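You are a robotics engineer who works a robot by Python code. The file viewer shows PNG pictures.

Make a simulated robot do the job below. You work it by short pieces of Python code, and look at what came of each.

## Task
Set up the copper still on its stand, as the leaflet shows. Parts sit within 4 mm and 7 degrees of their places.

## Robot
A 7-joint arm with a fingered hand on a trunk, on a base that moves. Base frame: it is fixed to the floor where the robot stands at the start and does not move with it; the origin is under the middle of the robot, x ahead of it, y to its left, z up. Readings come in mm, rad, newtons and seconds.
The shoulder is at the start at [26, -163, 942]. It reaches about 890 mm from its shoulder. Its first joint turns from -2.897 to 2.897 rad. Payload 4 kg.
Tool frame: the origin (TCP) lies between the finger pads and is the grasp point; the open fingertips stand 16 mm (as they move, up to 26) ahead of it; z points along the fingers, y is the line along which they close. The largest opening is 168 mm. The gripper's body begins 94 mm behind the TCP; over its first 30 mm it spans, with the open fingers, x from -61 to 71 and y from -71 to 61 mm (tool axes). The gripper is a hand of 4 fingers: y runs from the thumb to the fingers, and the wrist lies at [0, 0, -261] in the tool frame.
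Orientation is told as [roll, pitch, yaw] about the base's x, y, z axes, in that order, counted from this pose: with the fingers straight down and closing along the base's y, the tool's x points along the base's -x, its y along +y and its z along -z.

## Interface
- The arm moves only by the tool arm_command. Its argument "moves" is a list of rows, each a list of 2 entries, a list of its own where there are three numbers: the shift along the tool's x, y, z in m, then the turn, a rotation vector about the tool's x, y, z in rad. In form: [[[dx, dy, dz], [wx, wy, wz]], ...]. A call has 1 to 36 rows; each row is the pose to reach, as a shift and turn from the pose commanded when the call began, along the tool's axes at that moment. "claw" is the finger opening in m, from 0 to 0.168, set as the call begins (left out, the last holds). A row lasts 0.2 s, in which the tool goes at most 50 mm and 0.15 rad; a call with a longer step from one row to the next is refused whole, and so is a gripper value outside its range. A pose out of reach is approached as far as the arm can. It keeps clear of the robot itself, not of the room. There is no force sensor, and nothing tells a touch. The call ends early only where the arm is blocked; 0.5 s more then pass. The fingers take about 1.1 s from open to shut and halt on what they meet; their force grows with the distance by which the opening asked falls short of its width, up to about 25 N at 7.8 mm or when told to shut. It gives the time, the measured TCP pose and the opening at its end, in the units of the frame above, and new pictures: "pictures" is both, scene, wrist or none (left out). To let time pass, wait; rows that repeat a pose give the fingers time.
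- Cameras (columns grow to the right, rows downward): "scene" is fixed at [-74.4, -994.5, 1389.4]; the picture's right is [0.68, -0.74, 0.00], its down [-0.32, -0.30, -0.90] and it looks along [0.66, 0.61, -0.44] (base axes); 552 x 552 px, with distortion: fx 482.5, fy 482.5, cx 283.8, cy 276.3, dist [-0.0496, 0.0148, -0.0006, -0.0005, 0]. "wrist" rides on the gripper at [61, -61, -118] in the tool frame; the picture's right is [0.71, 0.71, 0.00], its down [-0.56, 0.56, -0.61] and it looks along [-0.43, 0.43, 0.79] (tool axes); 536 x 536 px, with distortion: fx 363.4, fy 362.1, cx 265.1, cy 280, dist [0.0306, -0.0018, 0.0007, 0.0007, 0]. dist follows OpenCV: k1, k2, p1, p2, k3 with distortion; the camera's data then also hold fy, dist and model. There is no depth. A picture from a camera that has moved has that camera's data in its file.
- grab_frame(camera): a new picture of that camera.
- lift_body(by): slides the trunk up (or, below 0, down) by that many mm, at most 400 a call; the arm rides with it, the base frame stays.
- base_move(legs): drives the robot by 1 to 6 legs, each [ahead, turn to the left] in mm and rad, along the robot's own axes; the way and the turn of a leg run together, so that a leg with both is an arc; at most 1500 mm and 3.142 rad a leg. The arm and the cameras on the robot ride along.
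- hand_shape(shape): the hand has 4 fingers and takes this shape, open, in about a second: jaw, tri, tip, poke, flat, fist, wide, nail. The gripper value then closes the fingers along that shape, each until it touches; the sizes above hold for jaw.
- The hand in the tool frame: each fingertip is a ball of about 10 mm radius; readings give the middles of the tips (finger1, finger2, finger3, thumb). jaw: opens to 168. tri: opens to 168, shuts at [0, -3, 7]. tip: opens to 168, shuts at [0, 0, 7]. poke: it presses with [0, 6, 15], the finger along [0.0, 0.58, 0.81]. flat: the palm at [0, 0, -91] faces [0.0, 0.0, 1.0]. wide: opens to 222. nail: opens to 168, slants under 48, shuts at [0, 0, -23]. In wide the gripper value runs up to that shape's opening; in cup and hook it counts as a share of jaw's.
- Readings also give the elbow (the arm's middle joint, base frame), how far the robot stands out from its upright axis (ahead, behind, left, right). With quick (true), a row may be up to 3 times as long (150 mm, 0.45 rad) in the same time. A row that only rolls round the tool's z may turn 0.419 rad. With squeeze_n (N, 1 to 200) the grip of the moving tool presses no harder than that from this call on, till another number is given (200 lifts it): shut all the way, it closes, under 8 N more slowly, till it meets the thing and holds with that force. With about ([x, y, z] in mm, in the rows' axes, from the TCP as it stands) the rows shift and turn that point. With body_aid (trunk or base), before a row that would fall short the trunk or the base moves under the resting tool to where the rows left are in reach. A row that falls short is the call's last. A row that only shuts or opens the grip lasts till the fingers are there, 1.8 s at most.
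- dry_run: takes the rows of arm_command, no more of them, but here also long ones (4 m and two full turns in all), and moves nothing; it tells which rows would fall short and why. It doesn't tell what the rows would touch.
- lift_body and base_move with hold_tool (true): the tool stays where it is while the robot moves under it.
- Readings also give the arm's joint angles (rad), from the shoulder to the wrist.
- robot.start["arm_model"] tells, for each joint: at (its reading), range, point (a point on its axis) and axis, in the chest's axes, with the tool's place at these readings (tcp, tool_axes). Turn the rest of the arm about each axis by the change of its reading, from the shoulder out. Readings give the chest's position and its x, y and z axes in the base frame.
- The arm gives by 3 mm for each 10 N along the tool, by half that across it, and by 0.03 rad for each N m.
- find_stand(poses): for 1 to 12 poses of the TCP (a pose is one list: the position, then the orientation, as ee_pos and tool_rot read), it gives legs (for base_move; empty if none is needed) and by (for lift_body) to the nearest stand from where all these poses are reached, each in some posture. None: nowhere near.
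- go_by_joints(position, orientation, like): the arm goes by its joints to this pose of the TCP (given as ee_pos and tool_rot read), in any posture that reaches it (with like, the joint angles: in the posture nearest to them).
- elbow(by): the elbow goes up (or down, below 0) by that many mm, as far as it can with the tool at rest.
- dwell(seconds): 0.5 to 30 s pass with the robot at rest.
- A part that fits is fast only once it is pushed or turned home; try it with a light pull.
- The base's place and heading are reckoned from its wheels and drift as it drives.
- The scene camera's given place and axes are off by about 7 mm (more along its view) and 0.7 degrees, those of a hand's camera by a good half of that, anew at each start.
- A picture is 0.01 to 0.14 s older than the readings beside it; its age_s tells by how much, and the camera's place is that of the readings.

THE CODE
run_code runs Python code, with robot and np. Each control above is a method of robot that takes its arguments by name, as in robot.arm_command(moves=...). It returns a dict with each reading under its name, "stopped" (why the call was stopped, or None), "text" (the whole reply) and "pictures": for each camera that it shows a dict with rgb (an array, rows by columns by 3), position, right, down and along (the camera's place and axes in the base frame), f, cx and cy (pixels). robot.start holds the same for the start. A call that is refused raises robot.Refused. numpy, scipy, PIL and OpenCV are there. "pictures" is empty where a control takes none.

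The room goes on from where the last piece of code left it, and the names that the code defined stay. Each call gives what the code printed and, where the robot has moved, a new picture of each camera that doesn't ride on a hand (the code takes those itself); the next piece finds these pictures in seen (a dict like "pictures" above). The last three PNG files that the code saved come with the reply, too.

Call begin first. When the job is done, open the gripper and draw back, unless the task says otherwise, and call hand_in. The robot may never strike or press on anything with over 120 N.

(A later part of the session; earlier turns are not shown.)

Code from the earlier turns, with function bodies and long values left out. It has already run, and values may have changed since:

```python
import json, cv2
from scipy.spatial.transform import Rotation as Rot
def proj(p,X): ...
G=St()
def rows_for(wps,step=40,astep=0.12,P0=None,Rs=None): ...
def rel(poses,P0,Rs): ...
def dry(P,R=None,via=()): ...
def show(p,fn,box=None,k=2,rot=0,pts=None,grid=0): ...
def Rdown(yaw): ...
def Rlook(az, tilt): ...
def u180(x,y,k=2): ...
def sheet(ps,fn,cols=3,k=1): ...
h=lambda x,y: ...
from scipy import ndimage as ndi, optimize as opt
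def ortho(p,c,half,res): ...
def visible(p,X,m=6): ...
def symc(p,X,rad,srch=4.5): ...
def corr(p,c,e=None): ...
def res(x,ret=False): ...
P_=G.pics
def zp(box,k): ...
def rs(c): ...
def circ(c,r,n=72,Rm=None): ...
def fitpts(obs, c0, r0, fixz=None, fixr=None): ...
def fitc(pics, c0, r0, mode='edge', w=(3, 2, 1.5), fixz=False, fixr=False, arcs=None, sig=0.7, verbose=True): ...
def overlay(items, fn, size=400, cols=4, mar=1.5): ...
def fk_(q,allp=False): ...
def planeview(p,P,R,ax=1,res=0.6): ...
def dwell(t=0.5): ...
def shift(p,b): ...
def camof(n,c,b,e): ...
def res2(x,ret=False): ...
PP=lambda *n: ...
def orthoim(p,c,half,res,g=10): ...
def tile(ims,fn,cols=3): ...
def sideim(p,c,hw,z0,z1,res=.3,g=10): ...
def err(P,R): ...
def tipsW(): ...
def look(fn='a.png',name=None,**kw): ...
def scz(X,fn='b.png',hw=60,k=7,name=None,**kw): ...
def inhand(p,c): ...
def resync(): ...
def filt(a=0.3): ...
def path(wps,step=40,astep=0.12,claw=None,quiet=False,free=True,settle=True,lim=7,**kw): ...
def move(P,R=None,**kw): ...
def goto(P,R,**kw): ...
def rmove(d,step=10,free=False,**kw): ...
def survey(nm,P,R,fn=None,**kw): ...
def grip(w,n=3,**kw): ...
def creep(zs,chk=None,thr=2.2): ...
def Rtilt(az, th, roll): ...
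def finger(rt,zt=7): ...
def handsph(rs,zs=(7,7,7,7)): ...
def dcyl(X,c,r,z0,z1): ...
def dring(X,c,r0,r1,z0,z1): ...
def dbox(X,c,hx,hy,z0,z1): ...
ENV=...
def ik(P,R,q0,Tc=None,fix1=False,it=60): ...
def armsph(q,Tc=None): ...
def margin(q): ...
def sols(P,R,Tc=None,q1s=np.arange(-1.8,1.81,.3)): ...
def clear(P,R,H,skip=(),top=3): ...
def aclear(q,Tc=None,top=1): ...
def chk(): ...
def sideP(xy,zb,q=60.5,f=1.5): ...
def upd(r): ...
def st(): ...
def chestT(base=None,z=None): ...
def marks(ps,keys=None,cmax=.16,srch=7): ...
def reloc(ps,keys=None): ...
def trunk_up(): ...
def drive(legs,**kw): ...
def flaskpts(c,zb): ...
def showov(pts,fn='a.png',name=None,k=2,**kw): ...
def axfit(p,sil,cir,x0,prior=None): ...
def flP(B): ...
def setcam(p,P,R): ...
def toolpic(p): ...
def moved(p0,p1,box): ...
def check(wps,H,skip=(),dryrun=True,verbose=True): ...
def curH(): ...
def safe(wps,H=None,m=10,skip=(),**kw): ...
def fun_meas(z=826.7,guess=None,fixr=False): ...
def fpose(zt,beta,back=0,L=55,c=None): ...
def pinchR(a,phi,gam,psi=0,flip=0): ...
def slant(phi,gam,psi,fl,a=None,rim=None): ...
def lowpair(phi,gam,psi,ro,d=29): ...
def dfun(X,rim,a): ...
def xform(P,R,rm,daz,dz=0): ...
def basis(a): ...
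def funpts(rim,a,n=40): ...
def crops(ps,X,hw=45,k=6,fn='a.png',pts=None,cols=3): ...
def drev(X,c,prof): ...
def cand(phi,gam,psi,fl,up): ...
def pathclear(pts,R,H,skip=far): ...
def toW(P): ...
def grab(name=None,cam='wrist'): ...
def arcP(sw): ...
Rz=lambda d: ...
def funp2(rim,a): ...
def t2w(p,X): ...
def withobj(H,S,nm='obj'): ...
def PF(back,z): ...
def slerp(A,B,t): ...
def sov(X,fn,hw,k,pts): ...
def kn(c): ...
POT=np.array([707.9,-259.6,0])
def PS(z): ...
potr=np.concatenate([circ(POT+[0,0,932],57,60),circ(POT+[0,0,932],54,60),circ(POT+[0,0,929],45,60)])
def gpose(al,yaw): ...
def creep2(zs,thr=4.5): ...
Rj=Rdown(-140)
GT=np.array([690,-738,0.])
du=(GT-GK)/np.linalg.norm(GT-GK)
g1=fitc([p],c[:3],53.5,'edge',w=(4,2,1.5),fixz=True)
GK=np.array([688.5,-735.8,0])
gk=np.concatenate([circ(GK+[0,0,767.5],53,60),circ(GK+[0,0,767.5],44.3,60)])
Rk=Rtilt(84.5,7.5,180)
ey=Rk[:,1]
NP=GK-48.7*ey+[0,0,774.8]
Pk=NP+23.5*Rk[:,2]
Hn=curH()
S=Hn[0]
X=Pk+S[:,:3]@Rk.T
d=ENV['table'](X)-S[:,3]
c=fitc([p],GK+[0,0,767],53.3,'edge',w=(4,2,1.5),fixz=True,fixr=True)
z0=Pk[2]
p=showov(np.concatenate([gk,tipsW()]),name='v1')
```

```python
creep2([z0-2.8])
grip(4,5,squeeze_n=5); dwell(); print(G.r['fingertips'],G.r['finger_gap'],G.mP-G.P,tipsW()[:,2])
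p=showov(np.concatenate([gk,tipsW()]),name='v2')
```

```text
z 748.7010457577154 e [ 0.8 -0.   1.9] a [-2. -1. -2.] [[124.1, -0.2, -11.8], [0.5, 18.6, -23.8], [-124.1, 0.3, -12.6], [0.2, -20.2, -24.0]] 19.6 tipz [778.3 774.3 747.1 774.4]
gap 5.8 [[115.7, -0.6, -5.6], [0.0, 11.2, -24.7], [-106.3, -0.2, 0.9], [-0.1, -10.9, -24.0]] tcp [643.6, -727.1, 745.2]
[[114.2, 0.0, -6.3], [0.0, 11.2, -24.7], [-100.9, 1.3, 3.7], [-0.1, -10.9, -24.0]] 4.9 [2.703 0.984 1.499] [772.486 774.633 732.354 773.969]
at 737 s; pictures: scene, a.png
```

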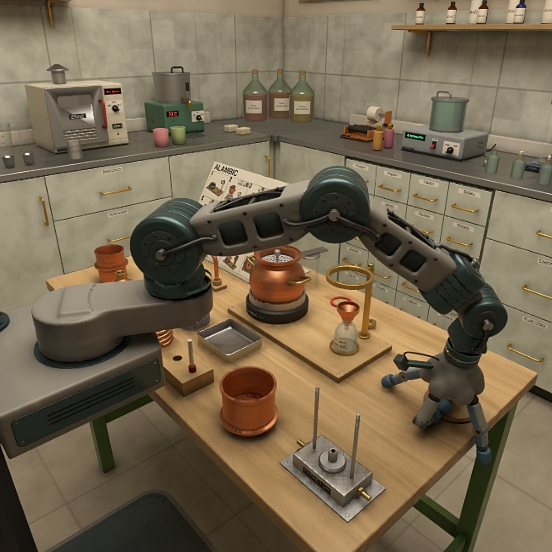

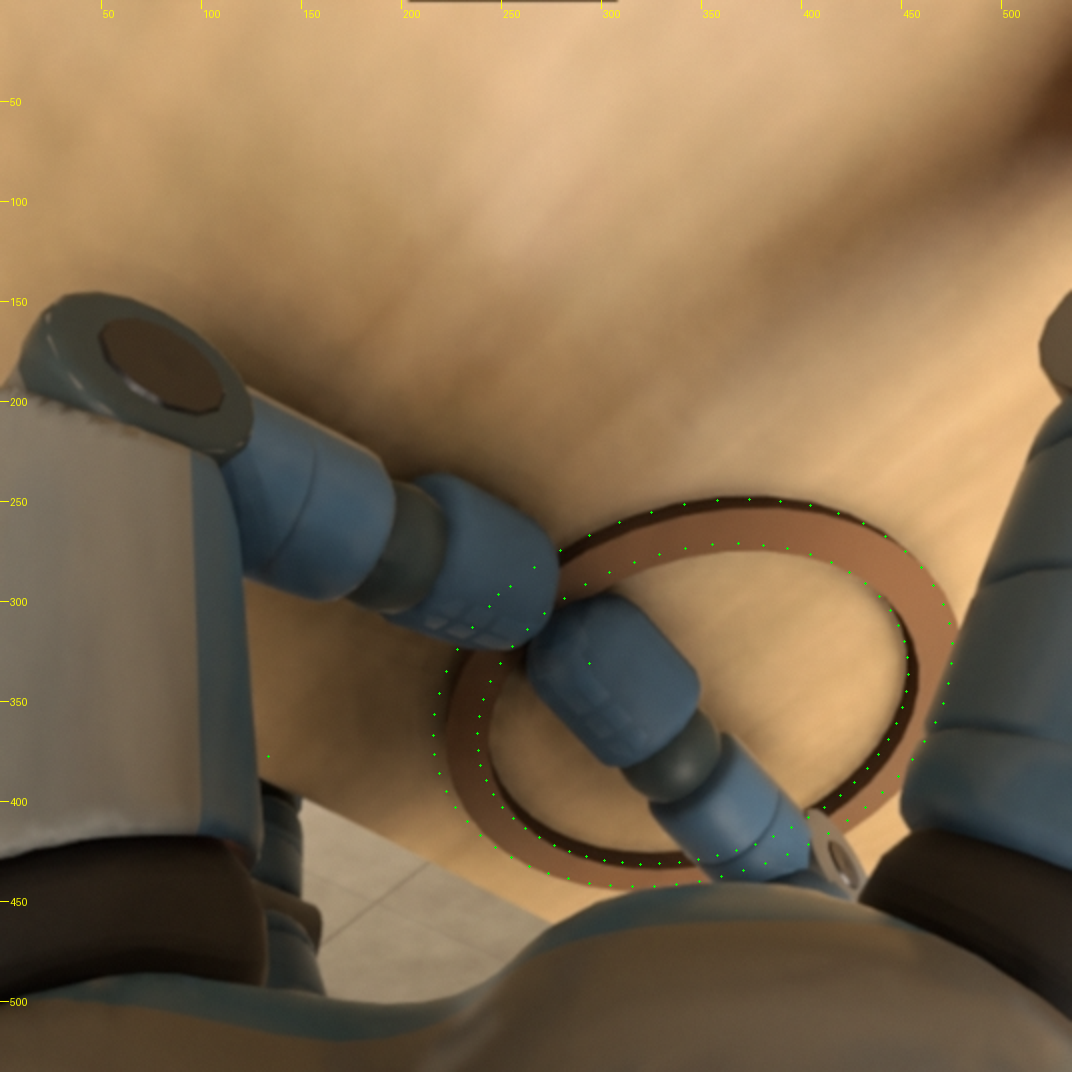

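```python
rmove([0,0,18],step=8); print(G.r['fingertips'],G.r['finger_gap'])
p=showov(np.concatenate([gk,tipsW()]),name='v3')
sov(GK+[0,0,780],'b.png',45,9,None)
```

```text
t 738.1 pos [ 640.8 -727.3  767.6] rot [ 0.     0.13  -1.667] gap 3.5 q [ 0.45  0.44  1.1   1.19 -0.14  0.95 -0.77] base [155.9, -272.5, -0.09] up 12.0
[[124.0, -0.5, -12.3], [0.0, 10.5, -22.6], [-123.0, 0.3, -13.0], [-0.4, -10.2, -23.2]] 3.5
at 738 s; pictures: scene, a.png, b.png
```

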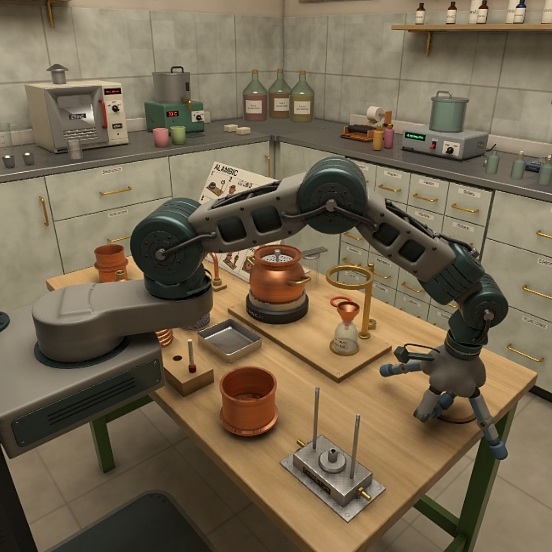

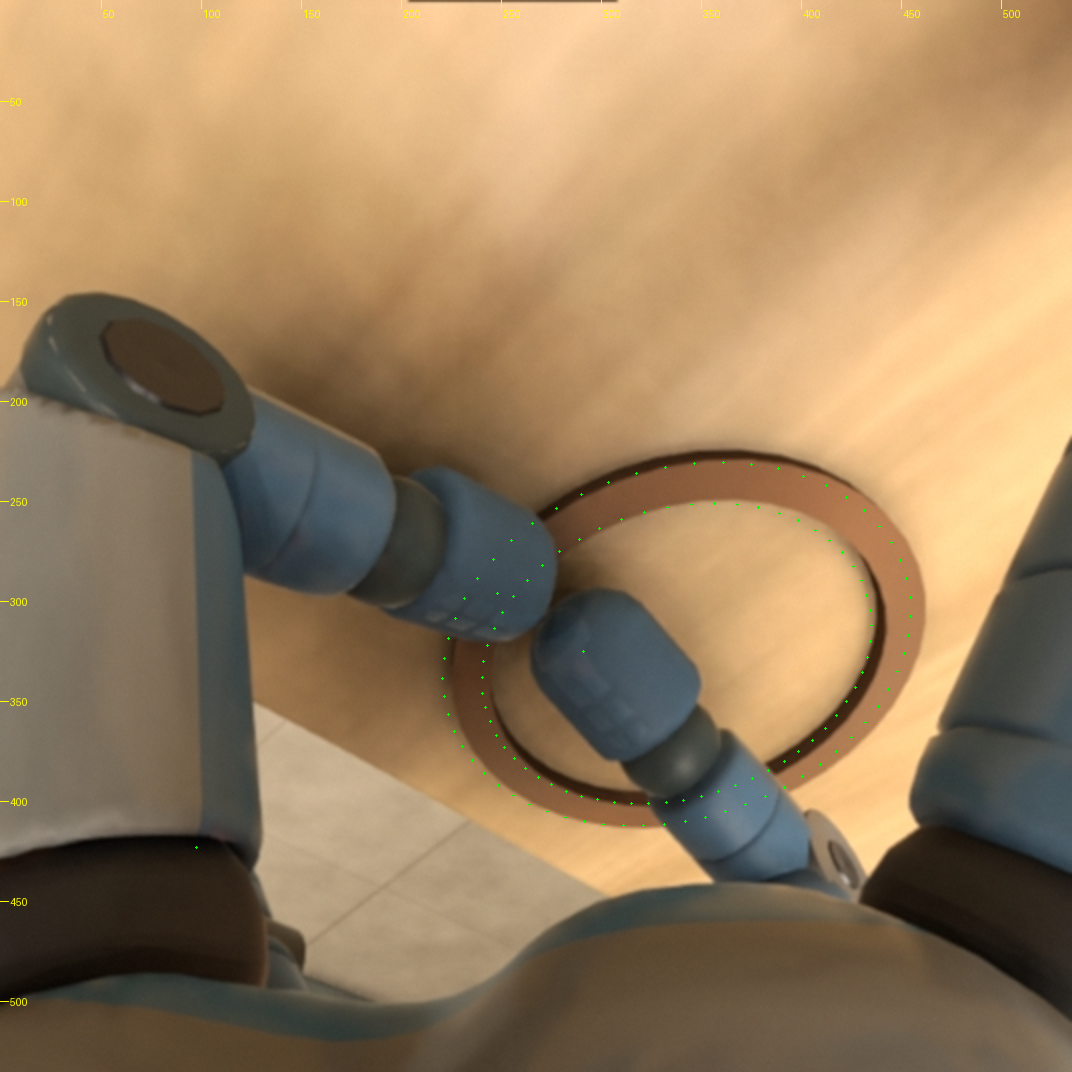

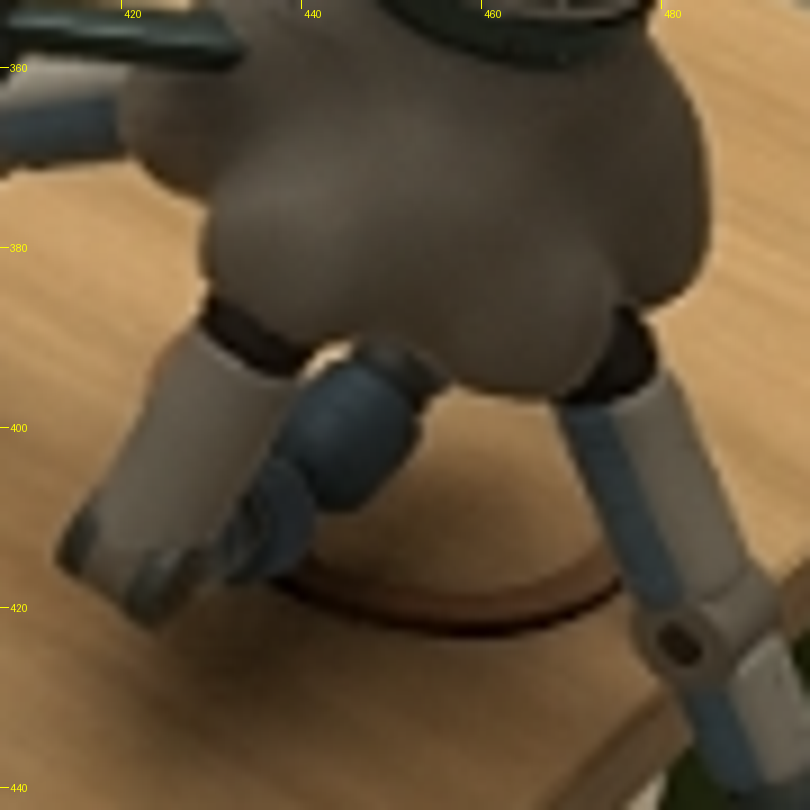

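```python
grip(19,3,squeeze_n=200); p=grab('v4'); c=fitc([p],GK+[2,0,767],53.3,'edge',w=(6,3,1.5),fixz=True,fixr=True); GK=c[:3]*[1,1,0]+[0.5,0,0]
gk=np.concatenate([circ(GK+[0,0,767.5],53,60),circ(GK+[0,0,767.5],44.3,60)])
Rk=Rtilt(84.5,9,180); NP=GK-48.7*ey+[0,0,774.8]; Pk=NP+23.5*Rk[:,2]; z0=Pk[2]
path([(Pk+[0,0,10],Rk)],step=10); creep2([z0+1,z0-1.5,z0-3],thr=2)
grip(0,5,squeeze_n=5); print(G.r['fingertips'],G.r['finger_gap'],G.mP-G.P,tipsW()[:,2])
p=grab('v5')
rmove([0,0,18],step=8); print(G.r['fingertips'],G.r['finger_gap']); p=grab('v6')
tile([show(P_[n],'/tmp/t.jpg',box=(150,180,500,480),k=2,pts=proj(P_[n],gk)) for n in ('v5','v6')],'a.png',2)
```

```text
gap 18.9 [[124.0, -0.5, -12.3], [-0.2, 19.2, -23.0], [-123.0, 0.3, -13.0], [-0.4, -18.6, -22.7]] tcp [641.2, -727.2, 762.9]
circle [ 690.045 -734.689  767.      53.301] n [51] mad 0.7
t 740.3 pos [ 642.7 -725.4  761.1] rot [ 0.     0.157 -1.666] gap 18.9 q [ 0.46  0.43  1.13  1.14 -0.18  0.98 -0.74] base [155.9, -272.5, -0.09] up 12.0
z 752.5893239960142 e [ 0.8 -0.9  0.6] a [-0.  0.  0.] [[124.0, -0.5, -12.3], [-0.2, 19.2, -23.0], [-123.0, 0.3, -13.0], [-0.4, -18.6, -22.7]] 18.9 tipz [784.7 775.9 746.8 775.6]
z 750.0893239960142 e [ 0.6 -0.1  1.5] a [-2.  0.  0.] [[124.0, -0.5, -12.3], [-0.2, 19.3, -22.9], [-123.0, 0.3, -13.0], [-0.1, -19.1, -24.2]] 19.7 tipz [782.9 774.2 745.5 775.5]
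z 748.5893239960142 e [ 0.6 -0.3  3.1] a [-6.  2. -0.] [[124.0, -0.5, -12.3], [0.5, 18.6, -23.9], [-123.0, 0.3, -13.0], [-0.1, -19.1, -24.2]] 18.8 tipz [782.5 775.4 746.  775.6]
gap 4.2 [[113.2, 0.0, -5.5], [-0.6, 11.1, -24.6], [-112.9, -0.1, -4.0], [0.2, -9.5, -25.2]] tcp [641.8, -725.9, 745.1]
[[113.2, 0.0, -5.5], [-0.6, 11.1, -24.6], [-112.9, -0.1, -4.0], [0.2, -9.5, -25.2]] 4.2 [-1.11   0.061  1.211] [772.599 774.028 736.435 774.723]
t 746.9 pos [ 641.9 -726.2  765.7] rot [ 0.     0.154 -1.669] gap 1.5 q [ 0.47  0.43  1.12  1.15 -0.18  0.99 -0.74] base [155.9, -272.5, -0.09] up 12.0
[[111.1, 0.6, -2.4], [-0.1, 10.6, -23.9], [-111.7, -0.5, -2.0], [-0.9, -10.6, -24.0]] 1.5
at 747 s; pictures: scene, a.png
```

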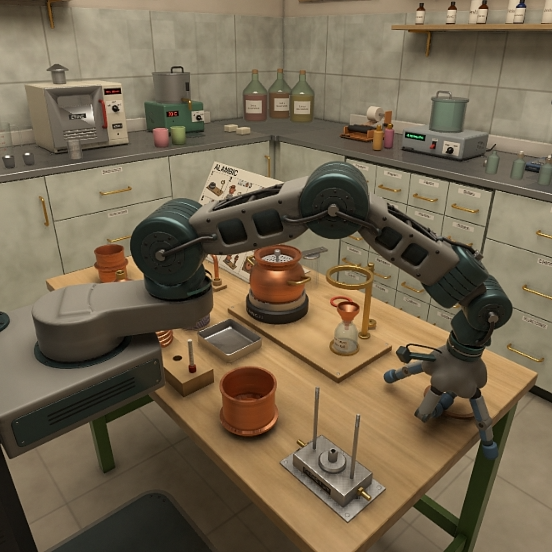

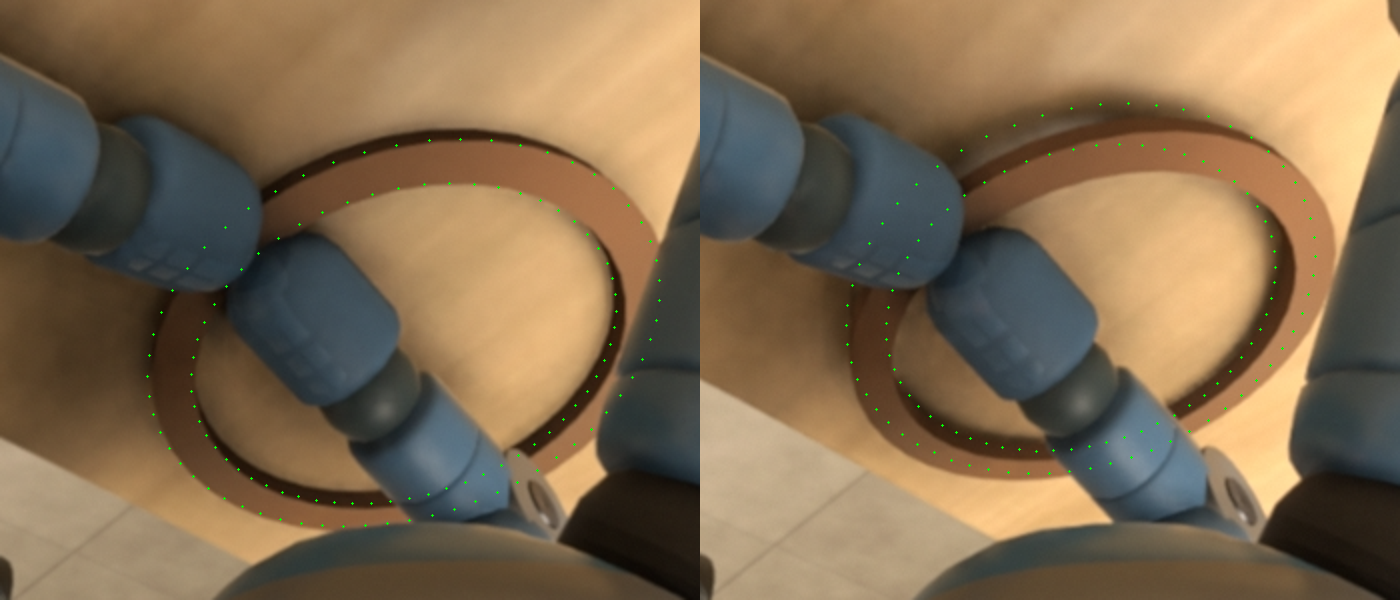

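```python
def gmask(p):
    im=p['rgb'].astype(float); return im
def ringpts(c,n,rs=(53,44.3),N=60):
    B=basis(n); return np.concatenate([circ(c,r_,N,B) for r_ in rs])
def fitring(p,c0,n0,r=53,w=(8,5,3,2),inner=44.3,verbose=True):
    # fits top face: brown top against anything; uses colour likeness to gasket top
    im=cv2.GaussianBlur(p['rgb'].astype(np.float32),(0,0),0.8)
    x=np.zeros(5); B=basis(n0); B=np.array(B)
    def pose(y):
        n=Rot.from_rotvec([y[3],y[4],0]).apply(n0); return c0+y[:3],n
    for W in w:
        c,n=pose(x); data=[]
        for r_,sg in((r,1),(inner,-1)):
            X=circ(c,r_,120,basis(n)); C=proj(p,X); T=np.roll(C,-1,0)-np.roll(C,1,0); Nn=np.stack([T[:,1],-T[:,0]],1); Nn/=np.linalg.norm(Nn,axis=1)[:,None]
            Nn*=np.sign(((C-C.mean(0))*Nn).sum(1))[:,None]*sg
            ts=np.arange(-W-.5,W+.51,.25); S=(C[:,None]+ts[None,:,None]*Nn[:,None])
            V=np.stack([ndi.map_coordinates(im[...,k],[S[...,1],S[...,0]],order=1,mode='nearest') for k in range(3)],-1)
            D=np.linalg.norm(np.gradient(V,axis=1),axis=2); ii=D.argmax(1)
            blue=((V[...,2]>=V[...,0]*.8)).any(1)
            ok=(ii>0)&(ii<len(ts)-1)&~blue&(C>3).all(1)&(C<532).all(1)
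            # which face edge is seen: if wall faces the camera, silhouette is the bottom edge
            rad=(X-c)/r_*sg; facing=((p['position']-X)*rad).sum(1)>0
            data.append((r_,ok&~facing,C+ts[ii][:,None]*Nn,Nn))
        def f(y):
            c,n=pose(y); return np.concatenate([((proj(p,circ(c,r_,120,basis(n)))-E)*Nn).sum(1)[ok] for r_,ok,E,Nn in data]+[y*[.01,.01,.01,.3,.3]])
        o=opt.least_squares(f,x,loss='cauchy',f_scale=.7,x_scale=[1,1,1,.02,.02]); x=o.x
    c,n=pose(x)
    if verbose: print('ring',c,n,[int(d[1].sum()) for d in data],np.median(abs(o.fun)).round(2))
    return c,n
p=P_['v6']
pin=G.mP-13.7*G.mR[:,2]+[0,0,3]
ims=[]
for t in (0,5,9):
    d=Rot.from_rotvec(np.cross([0,0,1.],ey)*np.radians(t)).apply(ey); n=Rot.from_rotvec(np.cross([0,0,1.],ey)*np.radians(t)).apply([0,0,1.])
    ims.append(show(p,'/tmp/t.jpg',box=(180,200,490,450),k=1.6,pts=proj(p,ringpts(pin+48.7*d,n))))
tile(ims,'a.png',3)
c,n=fitring(p,pin+48.7*d,n); print(np.degrees(np.arccos(n[2])),pin)
show(p,'b.png',box=(180,200,490,450),k=3,pts=proj(p,ringpts(c,n)))
```

```text
ring [ 690.242 -733.55   775.319] [ 0.118 -0.041  0.992] [61, 39] 0.22
7.161637409040115 [ 641.687 -728.309  782.238]
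at 747 s; pictures: a.png, b.png
```

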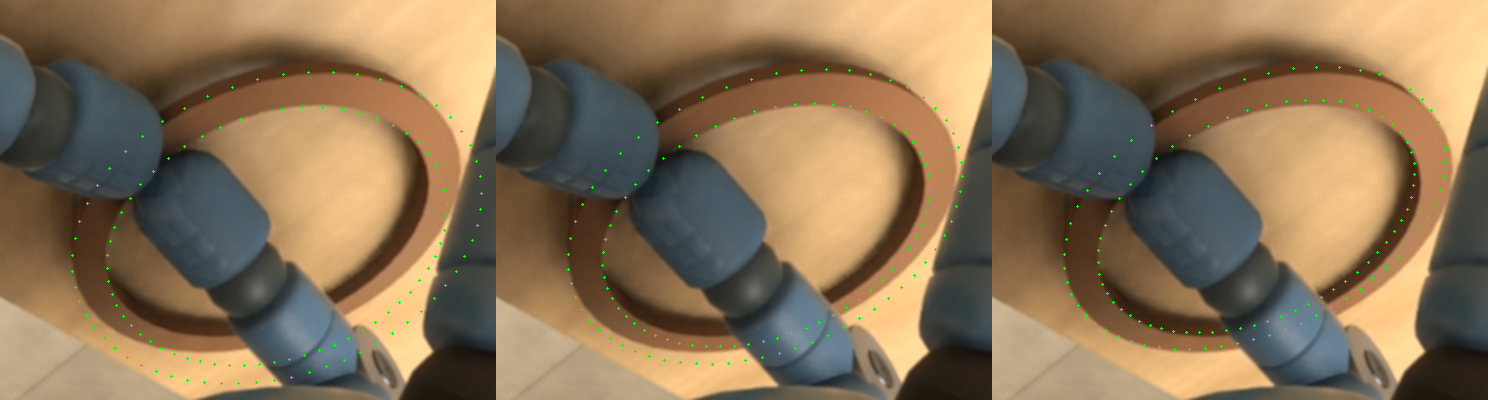

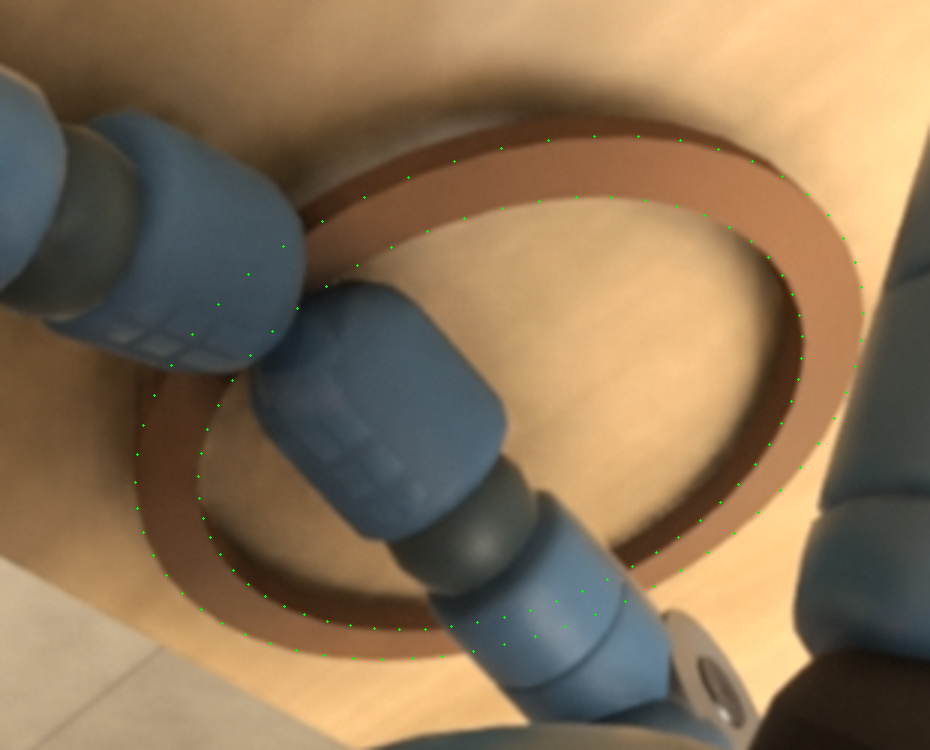

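```python
for i in range(2):
    P0=G.mP.copy(); rmove([0,0,10],step=8,quiet=True); p=grab('v7')
    best=None
    pin=G.mP-13.7*G.mR[:,2]+[0,0,2]
    t0=np.degrees(np.arccos(n[2]))
    ax=np.cross([0,0,1.],ey)
    ims=[]
    for t in (t0,t0+3,t0+6):
        M=Rot.from_rotvec(ax*np.radians(t)); ims.append(show(p,'/tmp/t.jpg',box=(180,200,490,450),k=1.6,pts=proj(p,ringpts(pin+48.7*M.apply(ey),M.apply([0,0,1.])))))
    M=Rot.from_rotvec(ax*np.radians(t0+3)); c,n=fitring(p,pin+48.7*M.apply(ey),M.apply([0,0,1.]),w=(10,6,4,2)); print(np.degrees(np.arccos(n[2])),G.r['fingertips'],G.r['finger_gap'])
    break
show(p,'a.png',box=(150,150,500,470),k=3,pts=proj(p,ringpts(c,n)))
```

```text
ring [ 692.156 -732.903  782.511] [ 0.173 -0.043  0.984] [64, 37] 0.12
10.29558810251662 [[112.2, 0.6, -2.8], [-0.6, 10.1, -23.1], [-111.0, 0.0, -2.9], [-0.9, -10.6, -24.0]] 1.2
at 748 s; pictures: scene, a.png
```

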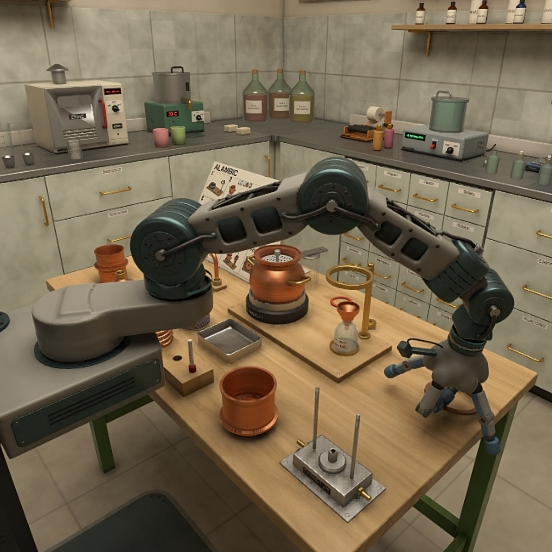

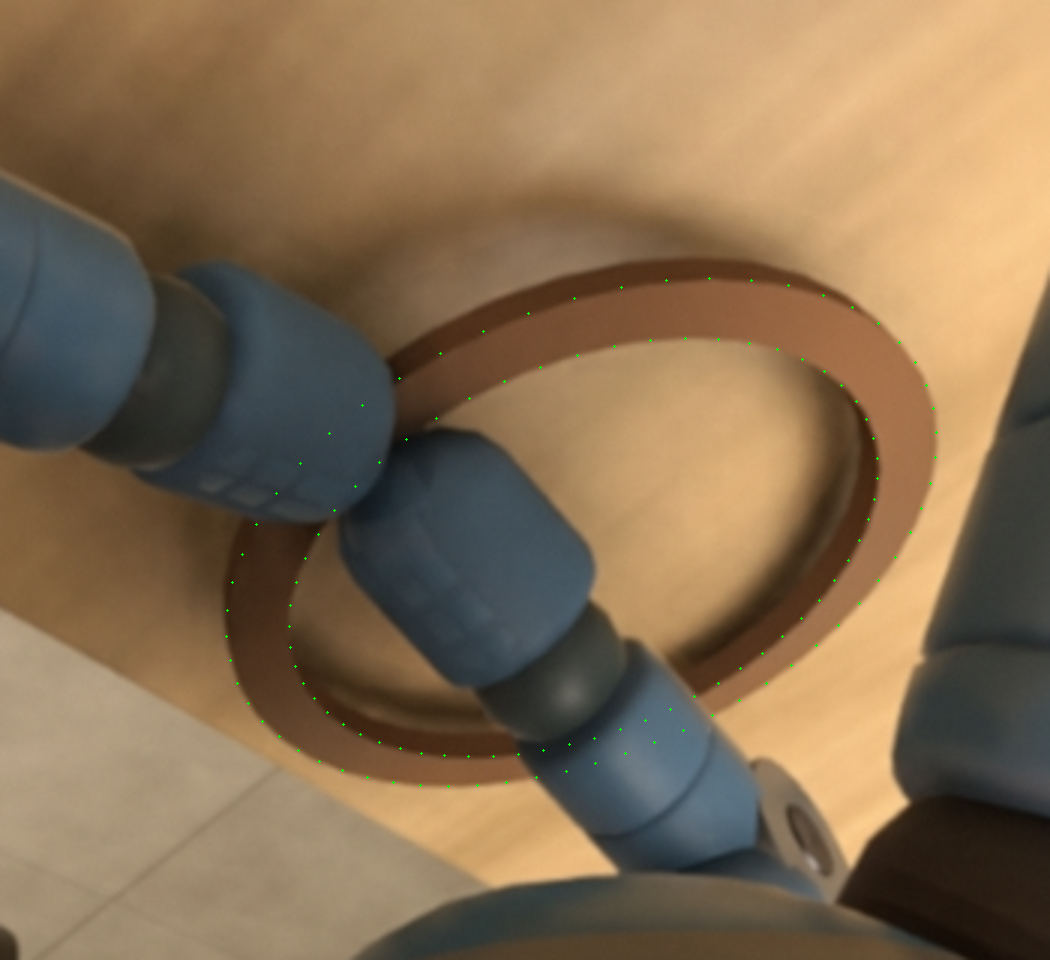

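```python
def gtool(p,c,n): return p['R'].T@(c-p['tcp']),p['R'].T@n
c_t,n_t=gtool(p,c,n); print(c_t,n_t)
upd(robot.dwell(seconds=3)); p=grab('v8'); c,n=fitring(p,t2w(p,c_t)[0],p['R']@n_t,w=(6,4,2)); print(np.degrees(np.arccos(n[2])),gtool(p,c,n),G.r['fingertips'],G.r['finger_gap'])
show(p,'a.png',box=(150,150,500,470),k=2,pts=proj(p,ringpts(c,n)))
```

```text
[-1.064 48.436 -6.536] [ 0.126  0.176 -0.976]
ring [ 683.313 -728.977  793.796] [ 0.175 -0.076  0.982] [37, 30] 0.69
10.993465813516899 (array([  3.696,  39.242, -17.309]), array([ 0.094,  0.181, -0.979])) [[111.3, -0.6, -2.9], [0.6, 9.8, -24.0], [-111.0, 0.0, -2.9], [-0.2, -9.6, -23.3]] 0.7
at 751 s; pictures: scene, a.png
```

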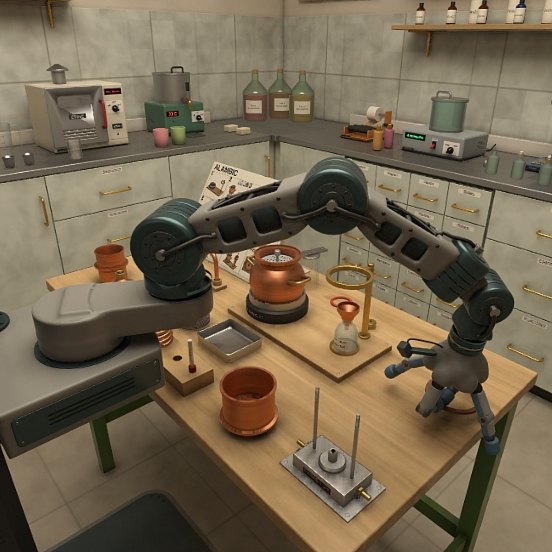

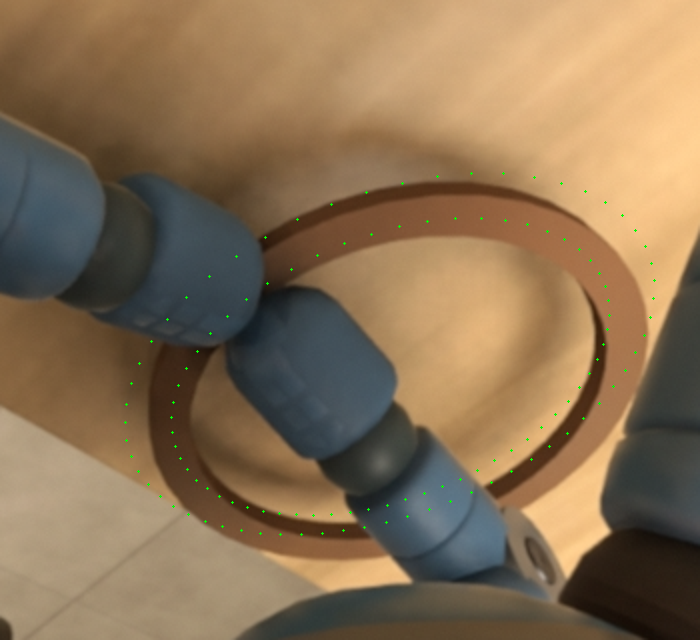

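```python
def fitg(p,ts=(-3,0,3,6,9,12)):
    best=None
    for t in ts:
        M=Rot.from_rotvec([np.radians(t),0,0])
        n0=Rot.from_rotvec([-np.radians(t),0,0]).apply([0.126,0,-0.992]); c0=np.array([-0.5,0,-15.3])+48.7*Rot.from_rotvec([-np.radians(t),0,0]).apply([0,1,0]) if False else None
        n0=np.array([0.126,np.sin(np.radians(t)),-np.cos(np.radians(t))]); n0/=np.linalg.norm(n0)
        c0=np.array([-0.5,0.5,-15.3])+48.7*np.array([0,np.cos(np.radians(t)),np.sin(np.radians(t))])
        c,n=fitring(p,t2w(p,c0)[0],p['R']@n0,w=(6,4,2),verbose=False)
        ct,nt=gtool(p,c,n); e=np.linalg.norm(ct-c0)
        if best is None or e<best[0]: best=(e,c,n,ct,nt)
    e,c,n,ct,nt=best; print('t',G.r['time'],'tool',ct.round(1),nt.round(3),'W',c.round(1),n.round(3),'e',round(e,1),'gap',G.r['finger_gap'],G.r['fingertips'][1],G.r['fingertips'][3]); return c,n,ct,nt
c,n,c_t,n_t=fitg(P_['v8'])
upd(robot.dwell(seconds=2)); p=grab('v9'); c,n,c_t,n_t=fitg(p)
show(p,'a.png',box=(150,150,500,470),k=2,pts=proj(p,ringpts(c,n)))
```

```text
t 751.4 tool [ -1.1  49.  -12.8] [ 0.123  0.04  -0.992] W [ 692.6 -734.   788.5] [ 0.038 -0.035  0.999] e 0.6 gap 0.7 [0.6, 9.8, -24.0] [-0.2, -9.6, -23.3]
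t 753.4 tool [-1.2 48.8 -4.6] [ 0.122  0.21  -0.97 ] W [ 692.5 -732.8  780.5] [ 0.207 -0.049  0.977] e 1.1 gap 0.7 [0.1, 11.6, -23.0] [0.5, -9.2, -24.7]
at 753 s; pictures: scene, a.png
```

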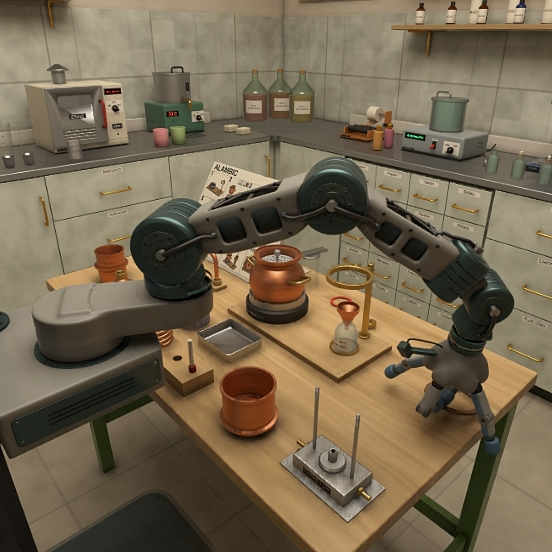

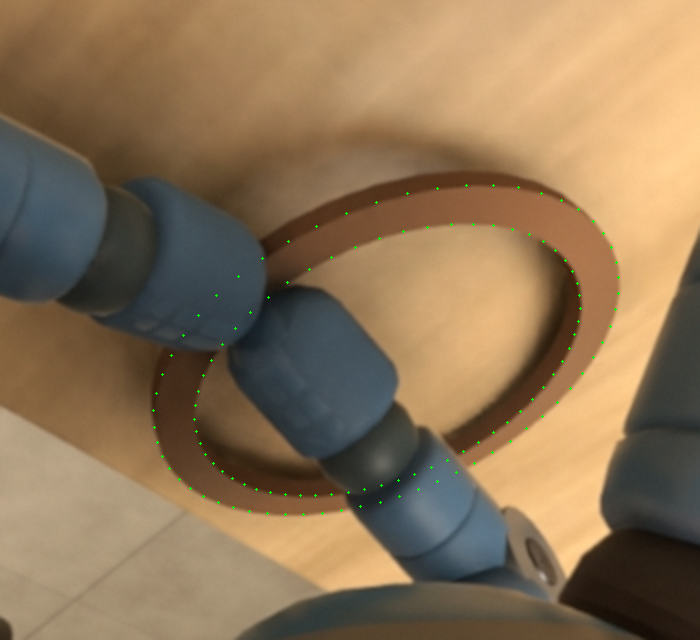

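```python
pp=[]
for i in range(6):
    dwell(); p=grab(); pp.append((p,G.r))
for p,r in pp:
    G_r=G.r; G.r=r; fitg(p); G.r=G_r
```

```text
t 753.9 tool [-0.2 48.6 -9.4] [ 0.149  0.117 -0.982] W [ 692.4 -732.5  785.4] [ 0.117 -0.016  0.993] e 0.9 gap 0.7 [0.1, 11.6, -23.0] [0.5, -9.2, -24.7]
t 754.4 tool [-1.3 49.  -8. ] [ 0.123  0.133 -0.984] W [ 692.7 -733.4  783.8] [ 0.13  -0.043  0.991] e 0.9 gap 0.1 [-0.6, 9.4, -23.6] [-0.5, -9.0, -23.4]
t 754.9 tool [-1.3 49.  -8.1] [ 0.123  0.128 -0.984] W [ 692.7 -733.4  783.9] [ 0.126 -0.043  0.991] e 1.0 gap 0.1 [-0.6, 9.4, -23.6] [-0.5, -9.0, -23.4]
t 755.4 tool [-1.3 49.  -8.1] [ 0.123  0.128 -0.984] W [ 692.6 -733.4  783.9] [ 0.126 -0.043  0.991] e 0.9 gap 0.1 [-0.6, 9.4, -23.6] [-0.5, -9.0, -23.4]
t 755.9 tool [-1.3 49.  -8.1] [ 0.123  0.128 -0.984] W [ 692.7 -733.4  783.9] [ 0.125 -0.042  0.991] e 1.0 gap 0.1 [-0.6, 9.4, -23.6] [-0.5, -9.0, -23.4]
t 756.4 tool [-1.3 49.1 -8. ] [ 0.124  0.128 -0.984] W [ 692.8 -733.4  783.8] [ 0.126 -0.042  0.991] e 1.0 gap 0.1 [-0.6, 9.4, -23.6] [-0.5, -9.0, -23.4]
at 756 s; pictures: scene
```

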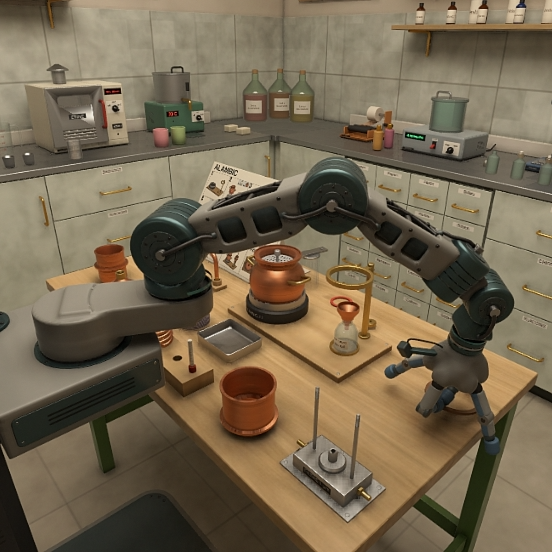

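```python
c,n,c_t,n_t=fitg(p)
gs=np.c_[circ(c_t,49,30,basis(n_t)),np.full(30,4.5)]; HG=withobj(curH(),gs,'gasket')
w=[(G.P+[0,0,35],Rk),(G.P+[-10,60,50],Rk)]
print(check(w,HG))
path(w,step=8); p=grab('w0'); c,n,c_t,n_t=fitg(p)
show(p,'a.png',k=1.5,pts=proj(p,ringpts(c,n)))
```

```text
t 756.4 tool [-1.3 49.1 -8. ] [ 0.124  0.128 -0.984] W [ 692.8 -733.4  783.8] [ 0.126 -0.042  0.991] e 1.0 gap 0.1 [-0.6, 9.4, -23.6] [-0.5, -9.0, -23.4]
[ 643. -726.  812.] [(18.1, 'table', 'gasket'), (67.2, 'board', 'f0')]
[ 633. -666.  827.] [(29.8, 'table', 'f2'), (65.2, 'board', 'f0')]
every row is in reach
18.1
t 759.9 pos [ 632.9 -666.8  826.1] rot [ 0.     0.154 -1.669] gap 0.6 q [ 0.3   0.58  0.82  1.49 -0.17  0.94 -0.75] base [155.9, -272.5, -0.09] up 12.0
t 759.9 tool [ -1.3  48.9 -14.1] [ 0.124  0.008 -0.992] W [ 681.2 -674.7  840.6] [ 0.006 -0.031  0.999] e 1.5 gap 0.6 [-0.3, 10.4, -24.0] [-0.7, -10.0, -22.2]
at 760 s; pictures: scene, a.png
```

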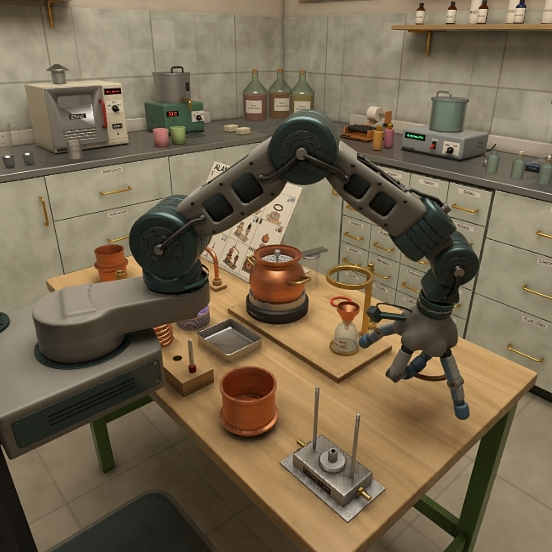

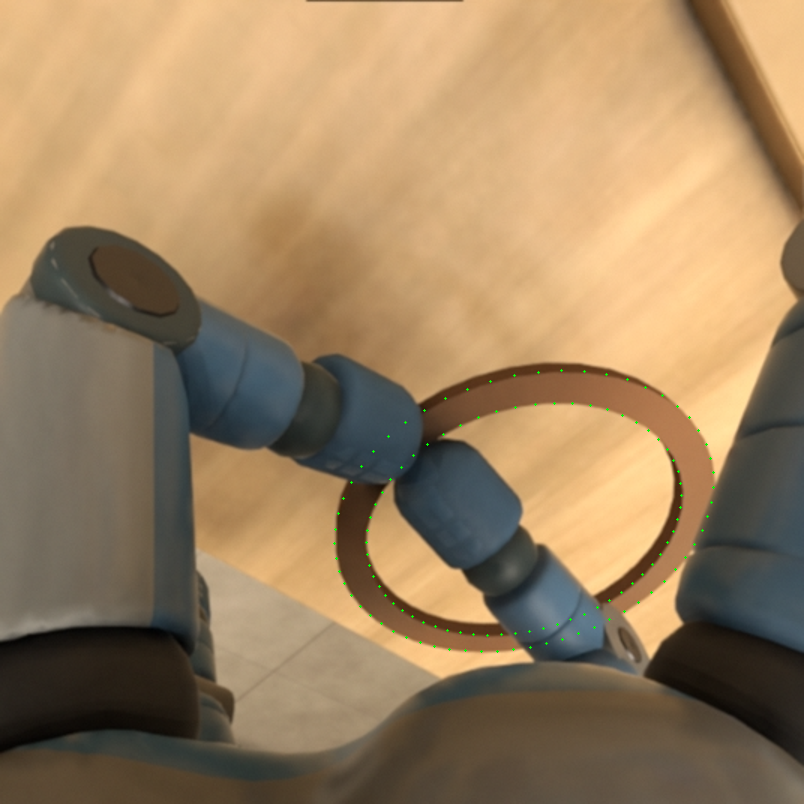

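```python
Rq=Rtilt(84.5,7.3,180)
c_t0=np.array([-1.3,49.0,-12.])
def PG(z): return POT+[0,0,z]-Rq@c_t0   # z: top of gasket at centre
w=[(np.array([600,-660,1010.]),Rq),(np.array([615,-330,1010.]),Rq),(PG(1000),Rq),(PG(958),Rq)]
print(check(w,HG))
path(w[:1],step=15,settle=False,quiet=True); print(G.r['finger_gap'])
path(w[1:],step=18); p=grab('w1'); c,n,c_t,n_t=fitg(p)
show(p,'a.png',k=2,pts=proj(p,np.concatenate([ringpts(c,n),potr])))
sov(POT+[0,0,950],'b.png',45,9,None)
```

```text
[ 600. -660. 1010.] [(33.3, 'uring', 'f0'), (80.4, 'funnel', 'f0')]
[ 615. -330. 1010.] [(44.0, 'uring', 'f2'), (81.0, 'pot', 'gasket')]
[ 659. -252.  988.] [(46.9, 'uring', 'f2'), (65.1, 'sieve', 'gasket')]
[ 659. -252.  946.] [(11.3, 'pot', 'gasket'), (28.3, 'sieve', 'f1')]
every row is in reach
11.3
0.2
t 769.3 pos [ 658.3 -251.9  947.7] rot [ 0.001  0.132 -1.668] gap 0.0 q [-0.44  0.64  0.06  2.2  -0.21  0.9  -0.02] base [155.9, -272.5, -0.09] up 12.0
t 769.3 tool [ -1.4  49.3 -12.3] [ 0.128  0.045 -0.991] W [ 707.  -259.9  959.1] [ 0.043 -0.007  0.999] e 1.0 gap 0.0 [0.4, 9.5, -22.9] [-0.3, -9.7, -22.1]
at 769 s; pictures: scene, a.png, b.png
```

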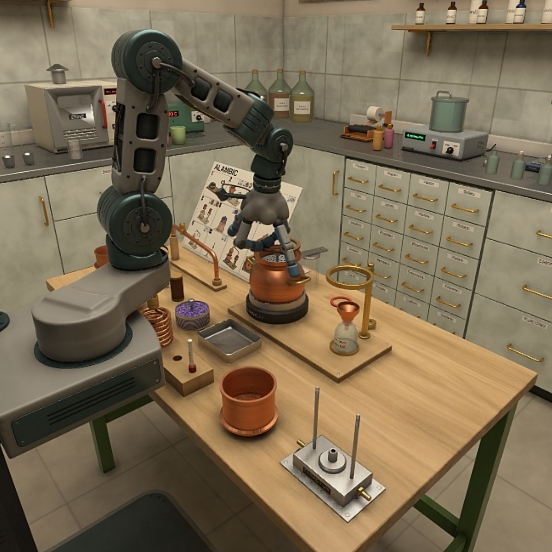

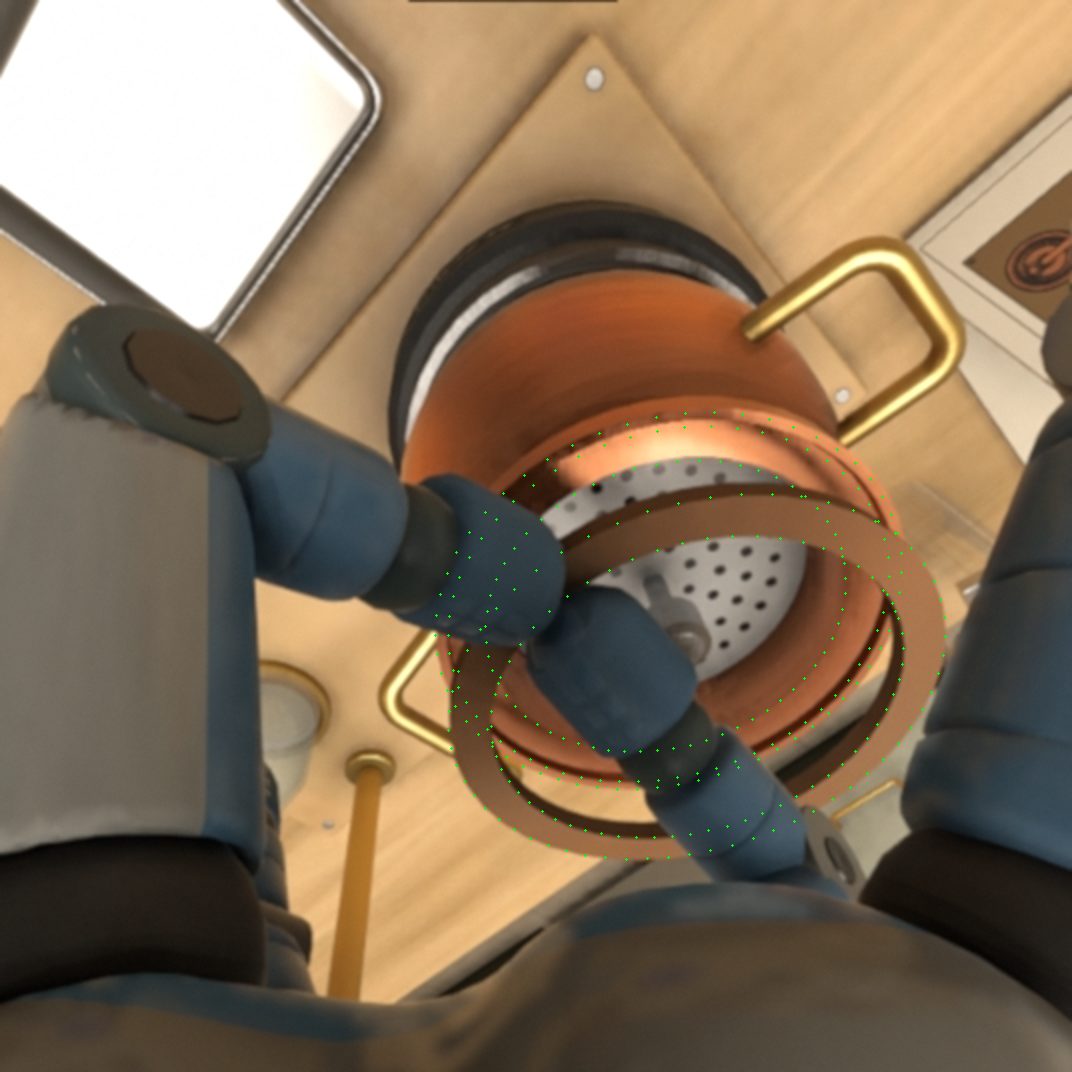

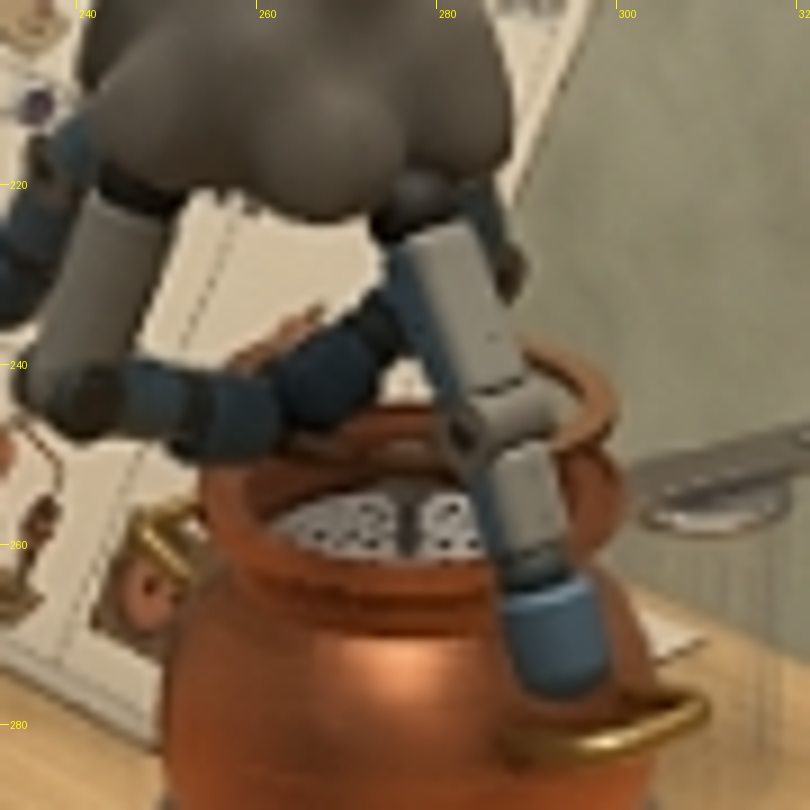

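```python
path([(PG(941),Rq)],step=6); p=grab('w2'); c,n,c_t,n_t=fitg(p)
show(p,'a.png',box=(200,190,500,450),k=4,grid=20,pts=proj(p,np.concatenate([circ(POT+[0,0,932],57,90),circ(POT+[0,0,932],54,90),circ(POT+[0,0,929],45,90)])))
```

```text
t 770.9 pos [ 659.  -252.4  929.9] rot [ 0.001  0.132 -1.668] gap 0.0 q [-0.44  0.63  0.1   2.22 -0.2   0.83 -0.04] base [155.9, -272.5, -0.09] up 12.0
t 770.9 tool [ -1.3  49.1 -12.6] [ 0.128  0.045 -0.991] W [ 707.4 -259.4  942.1] [ 0.043 -0.008  0.999] e 0.8 gap 0.0 [0.4, 9.5, -22.9] [-0.3, -9.7, -22.1]
at 771 s; pictures: scene, a.png
```

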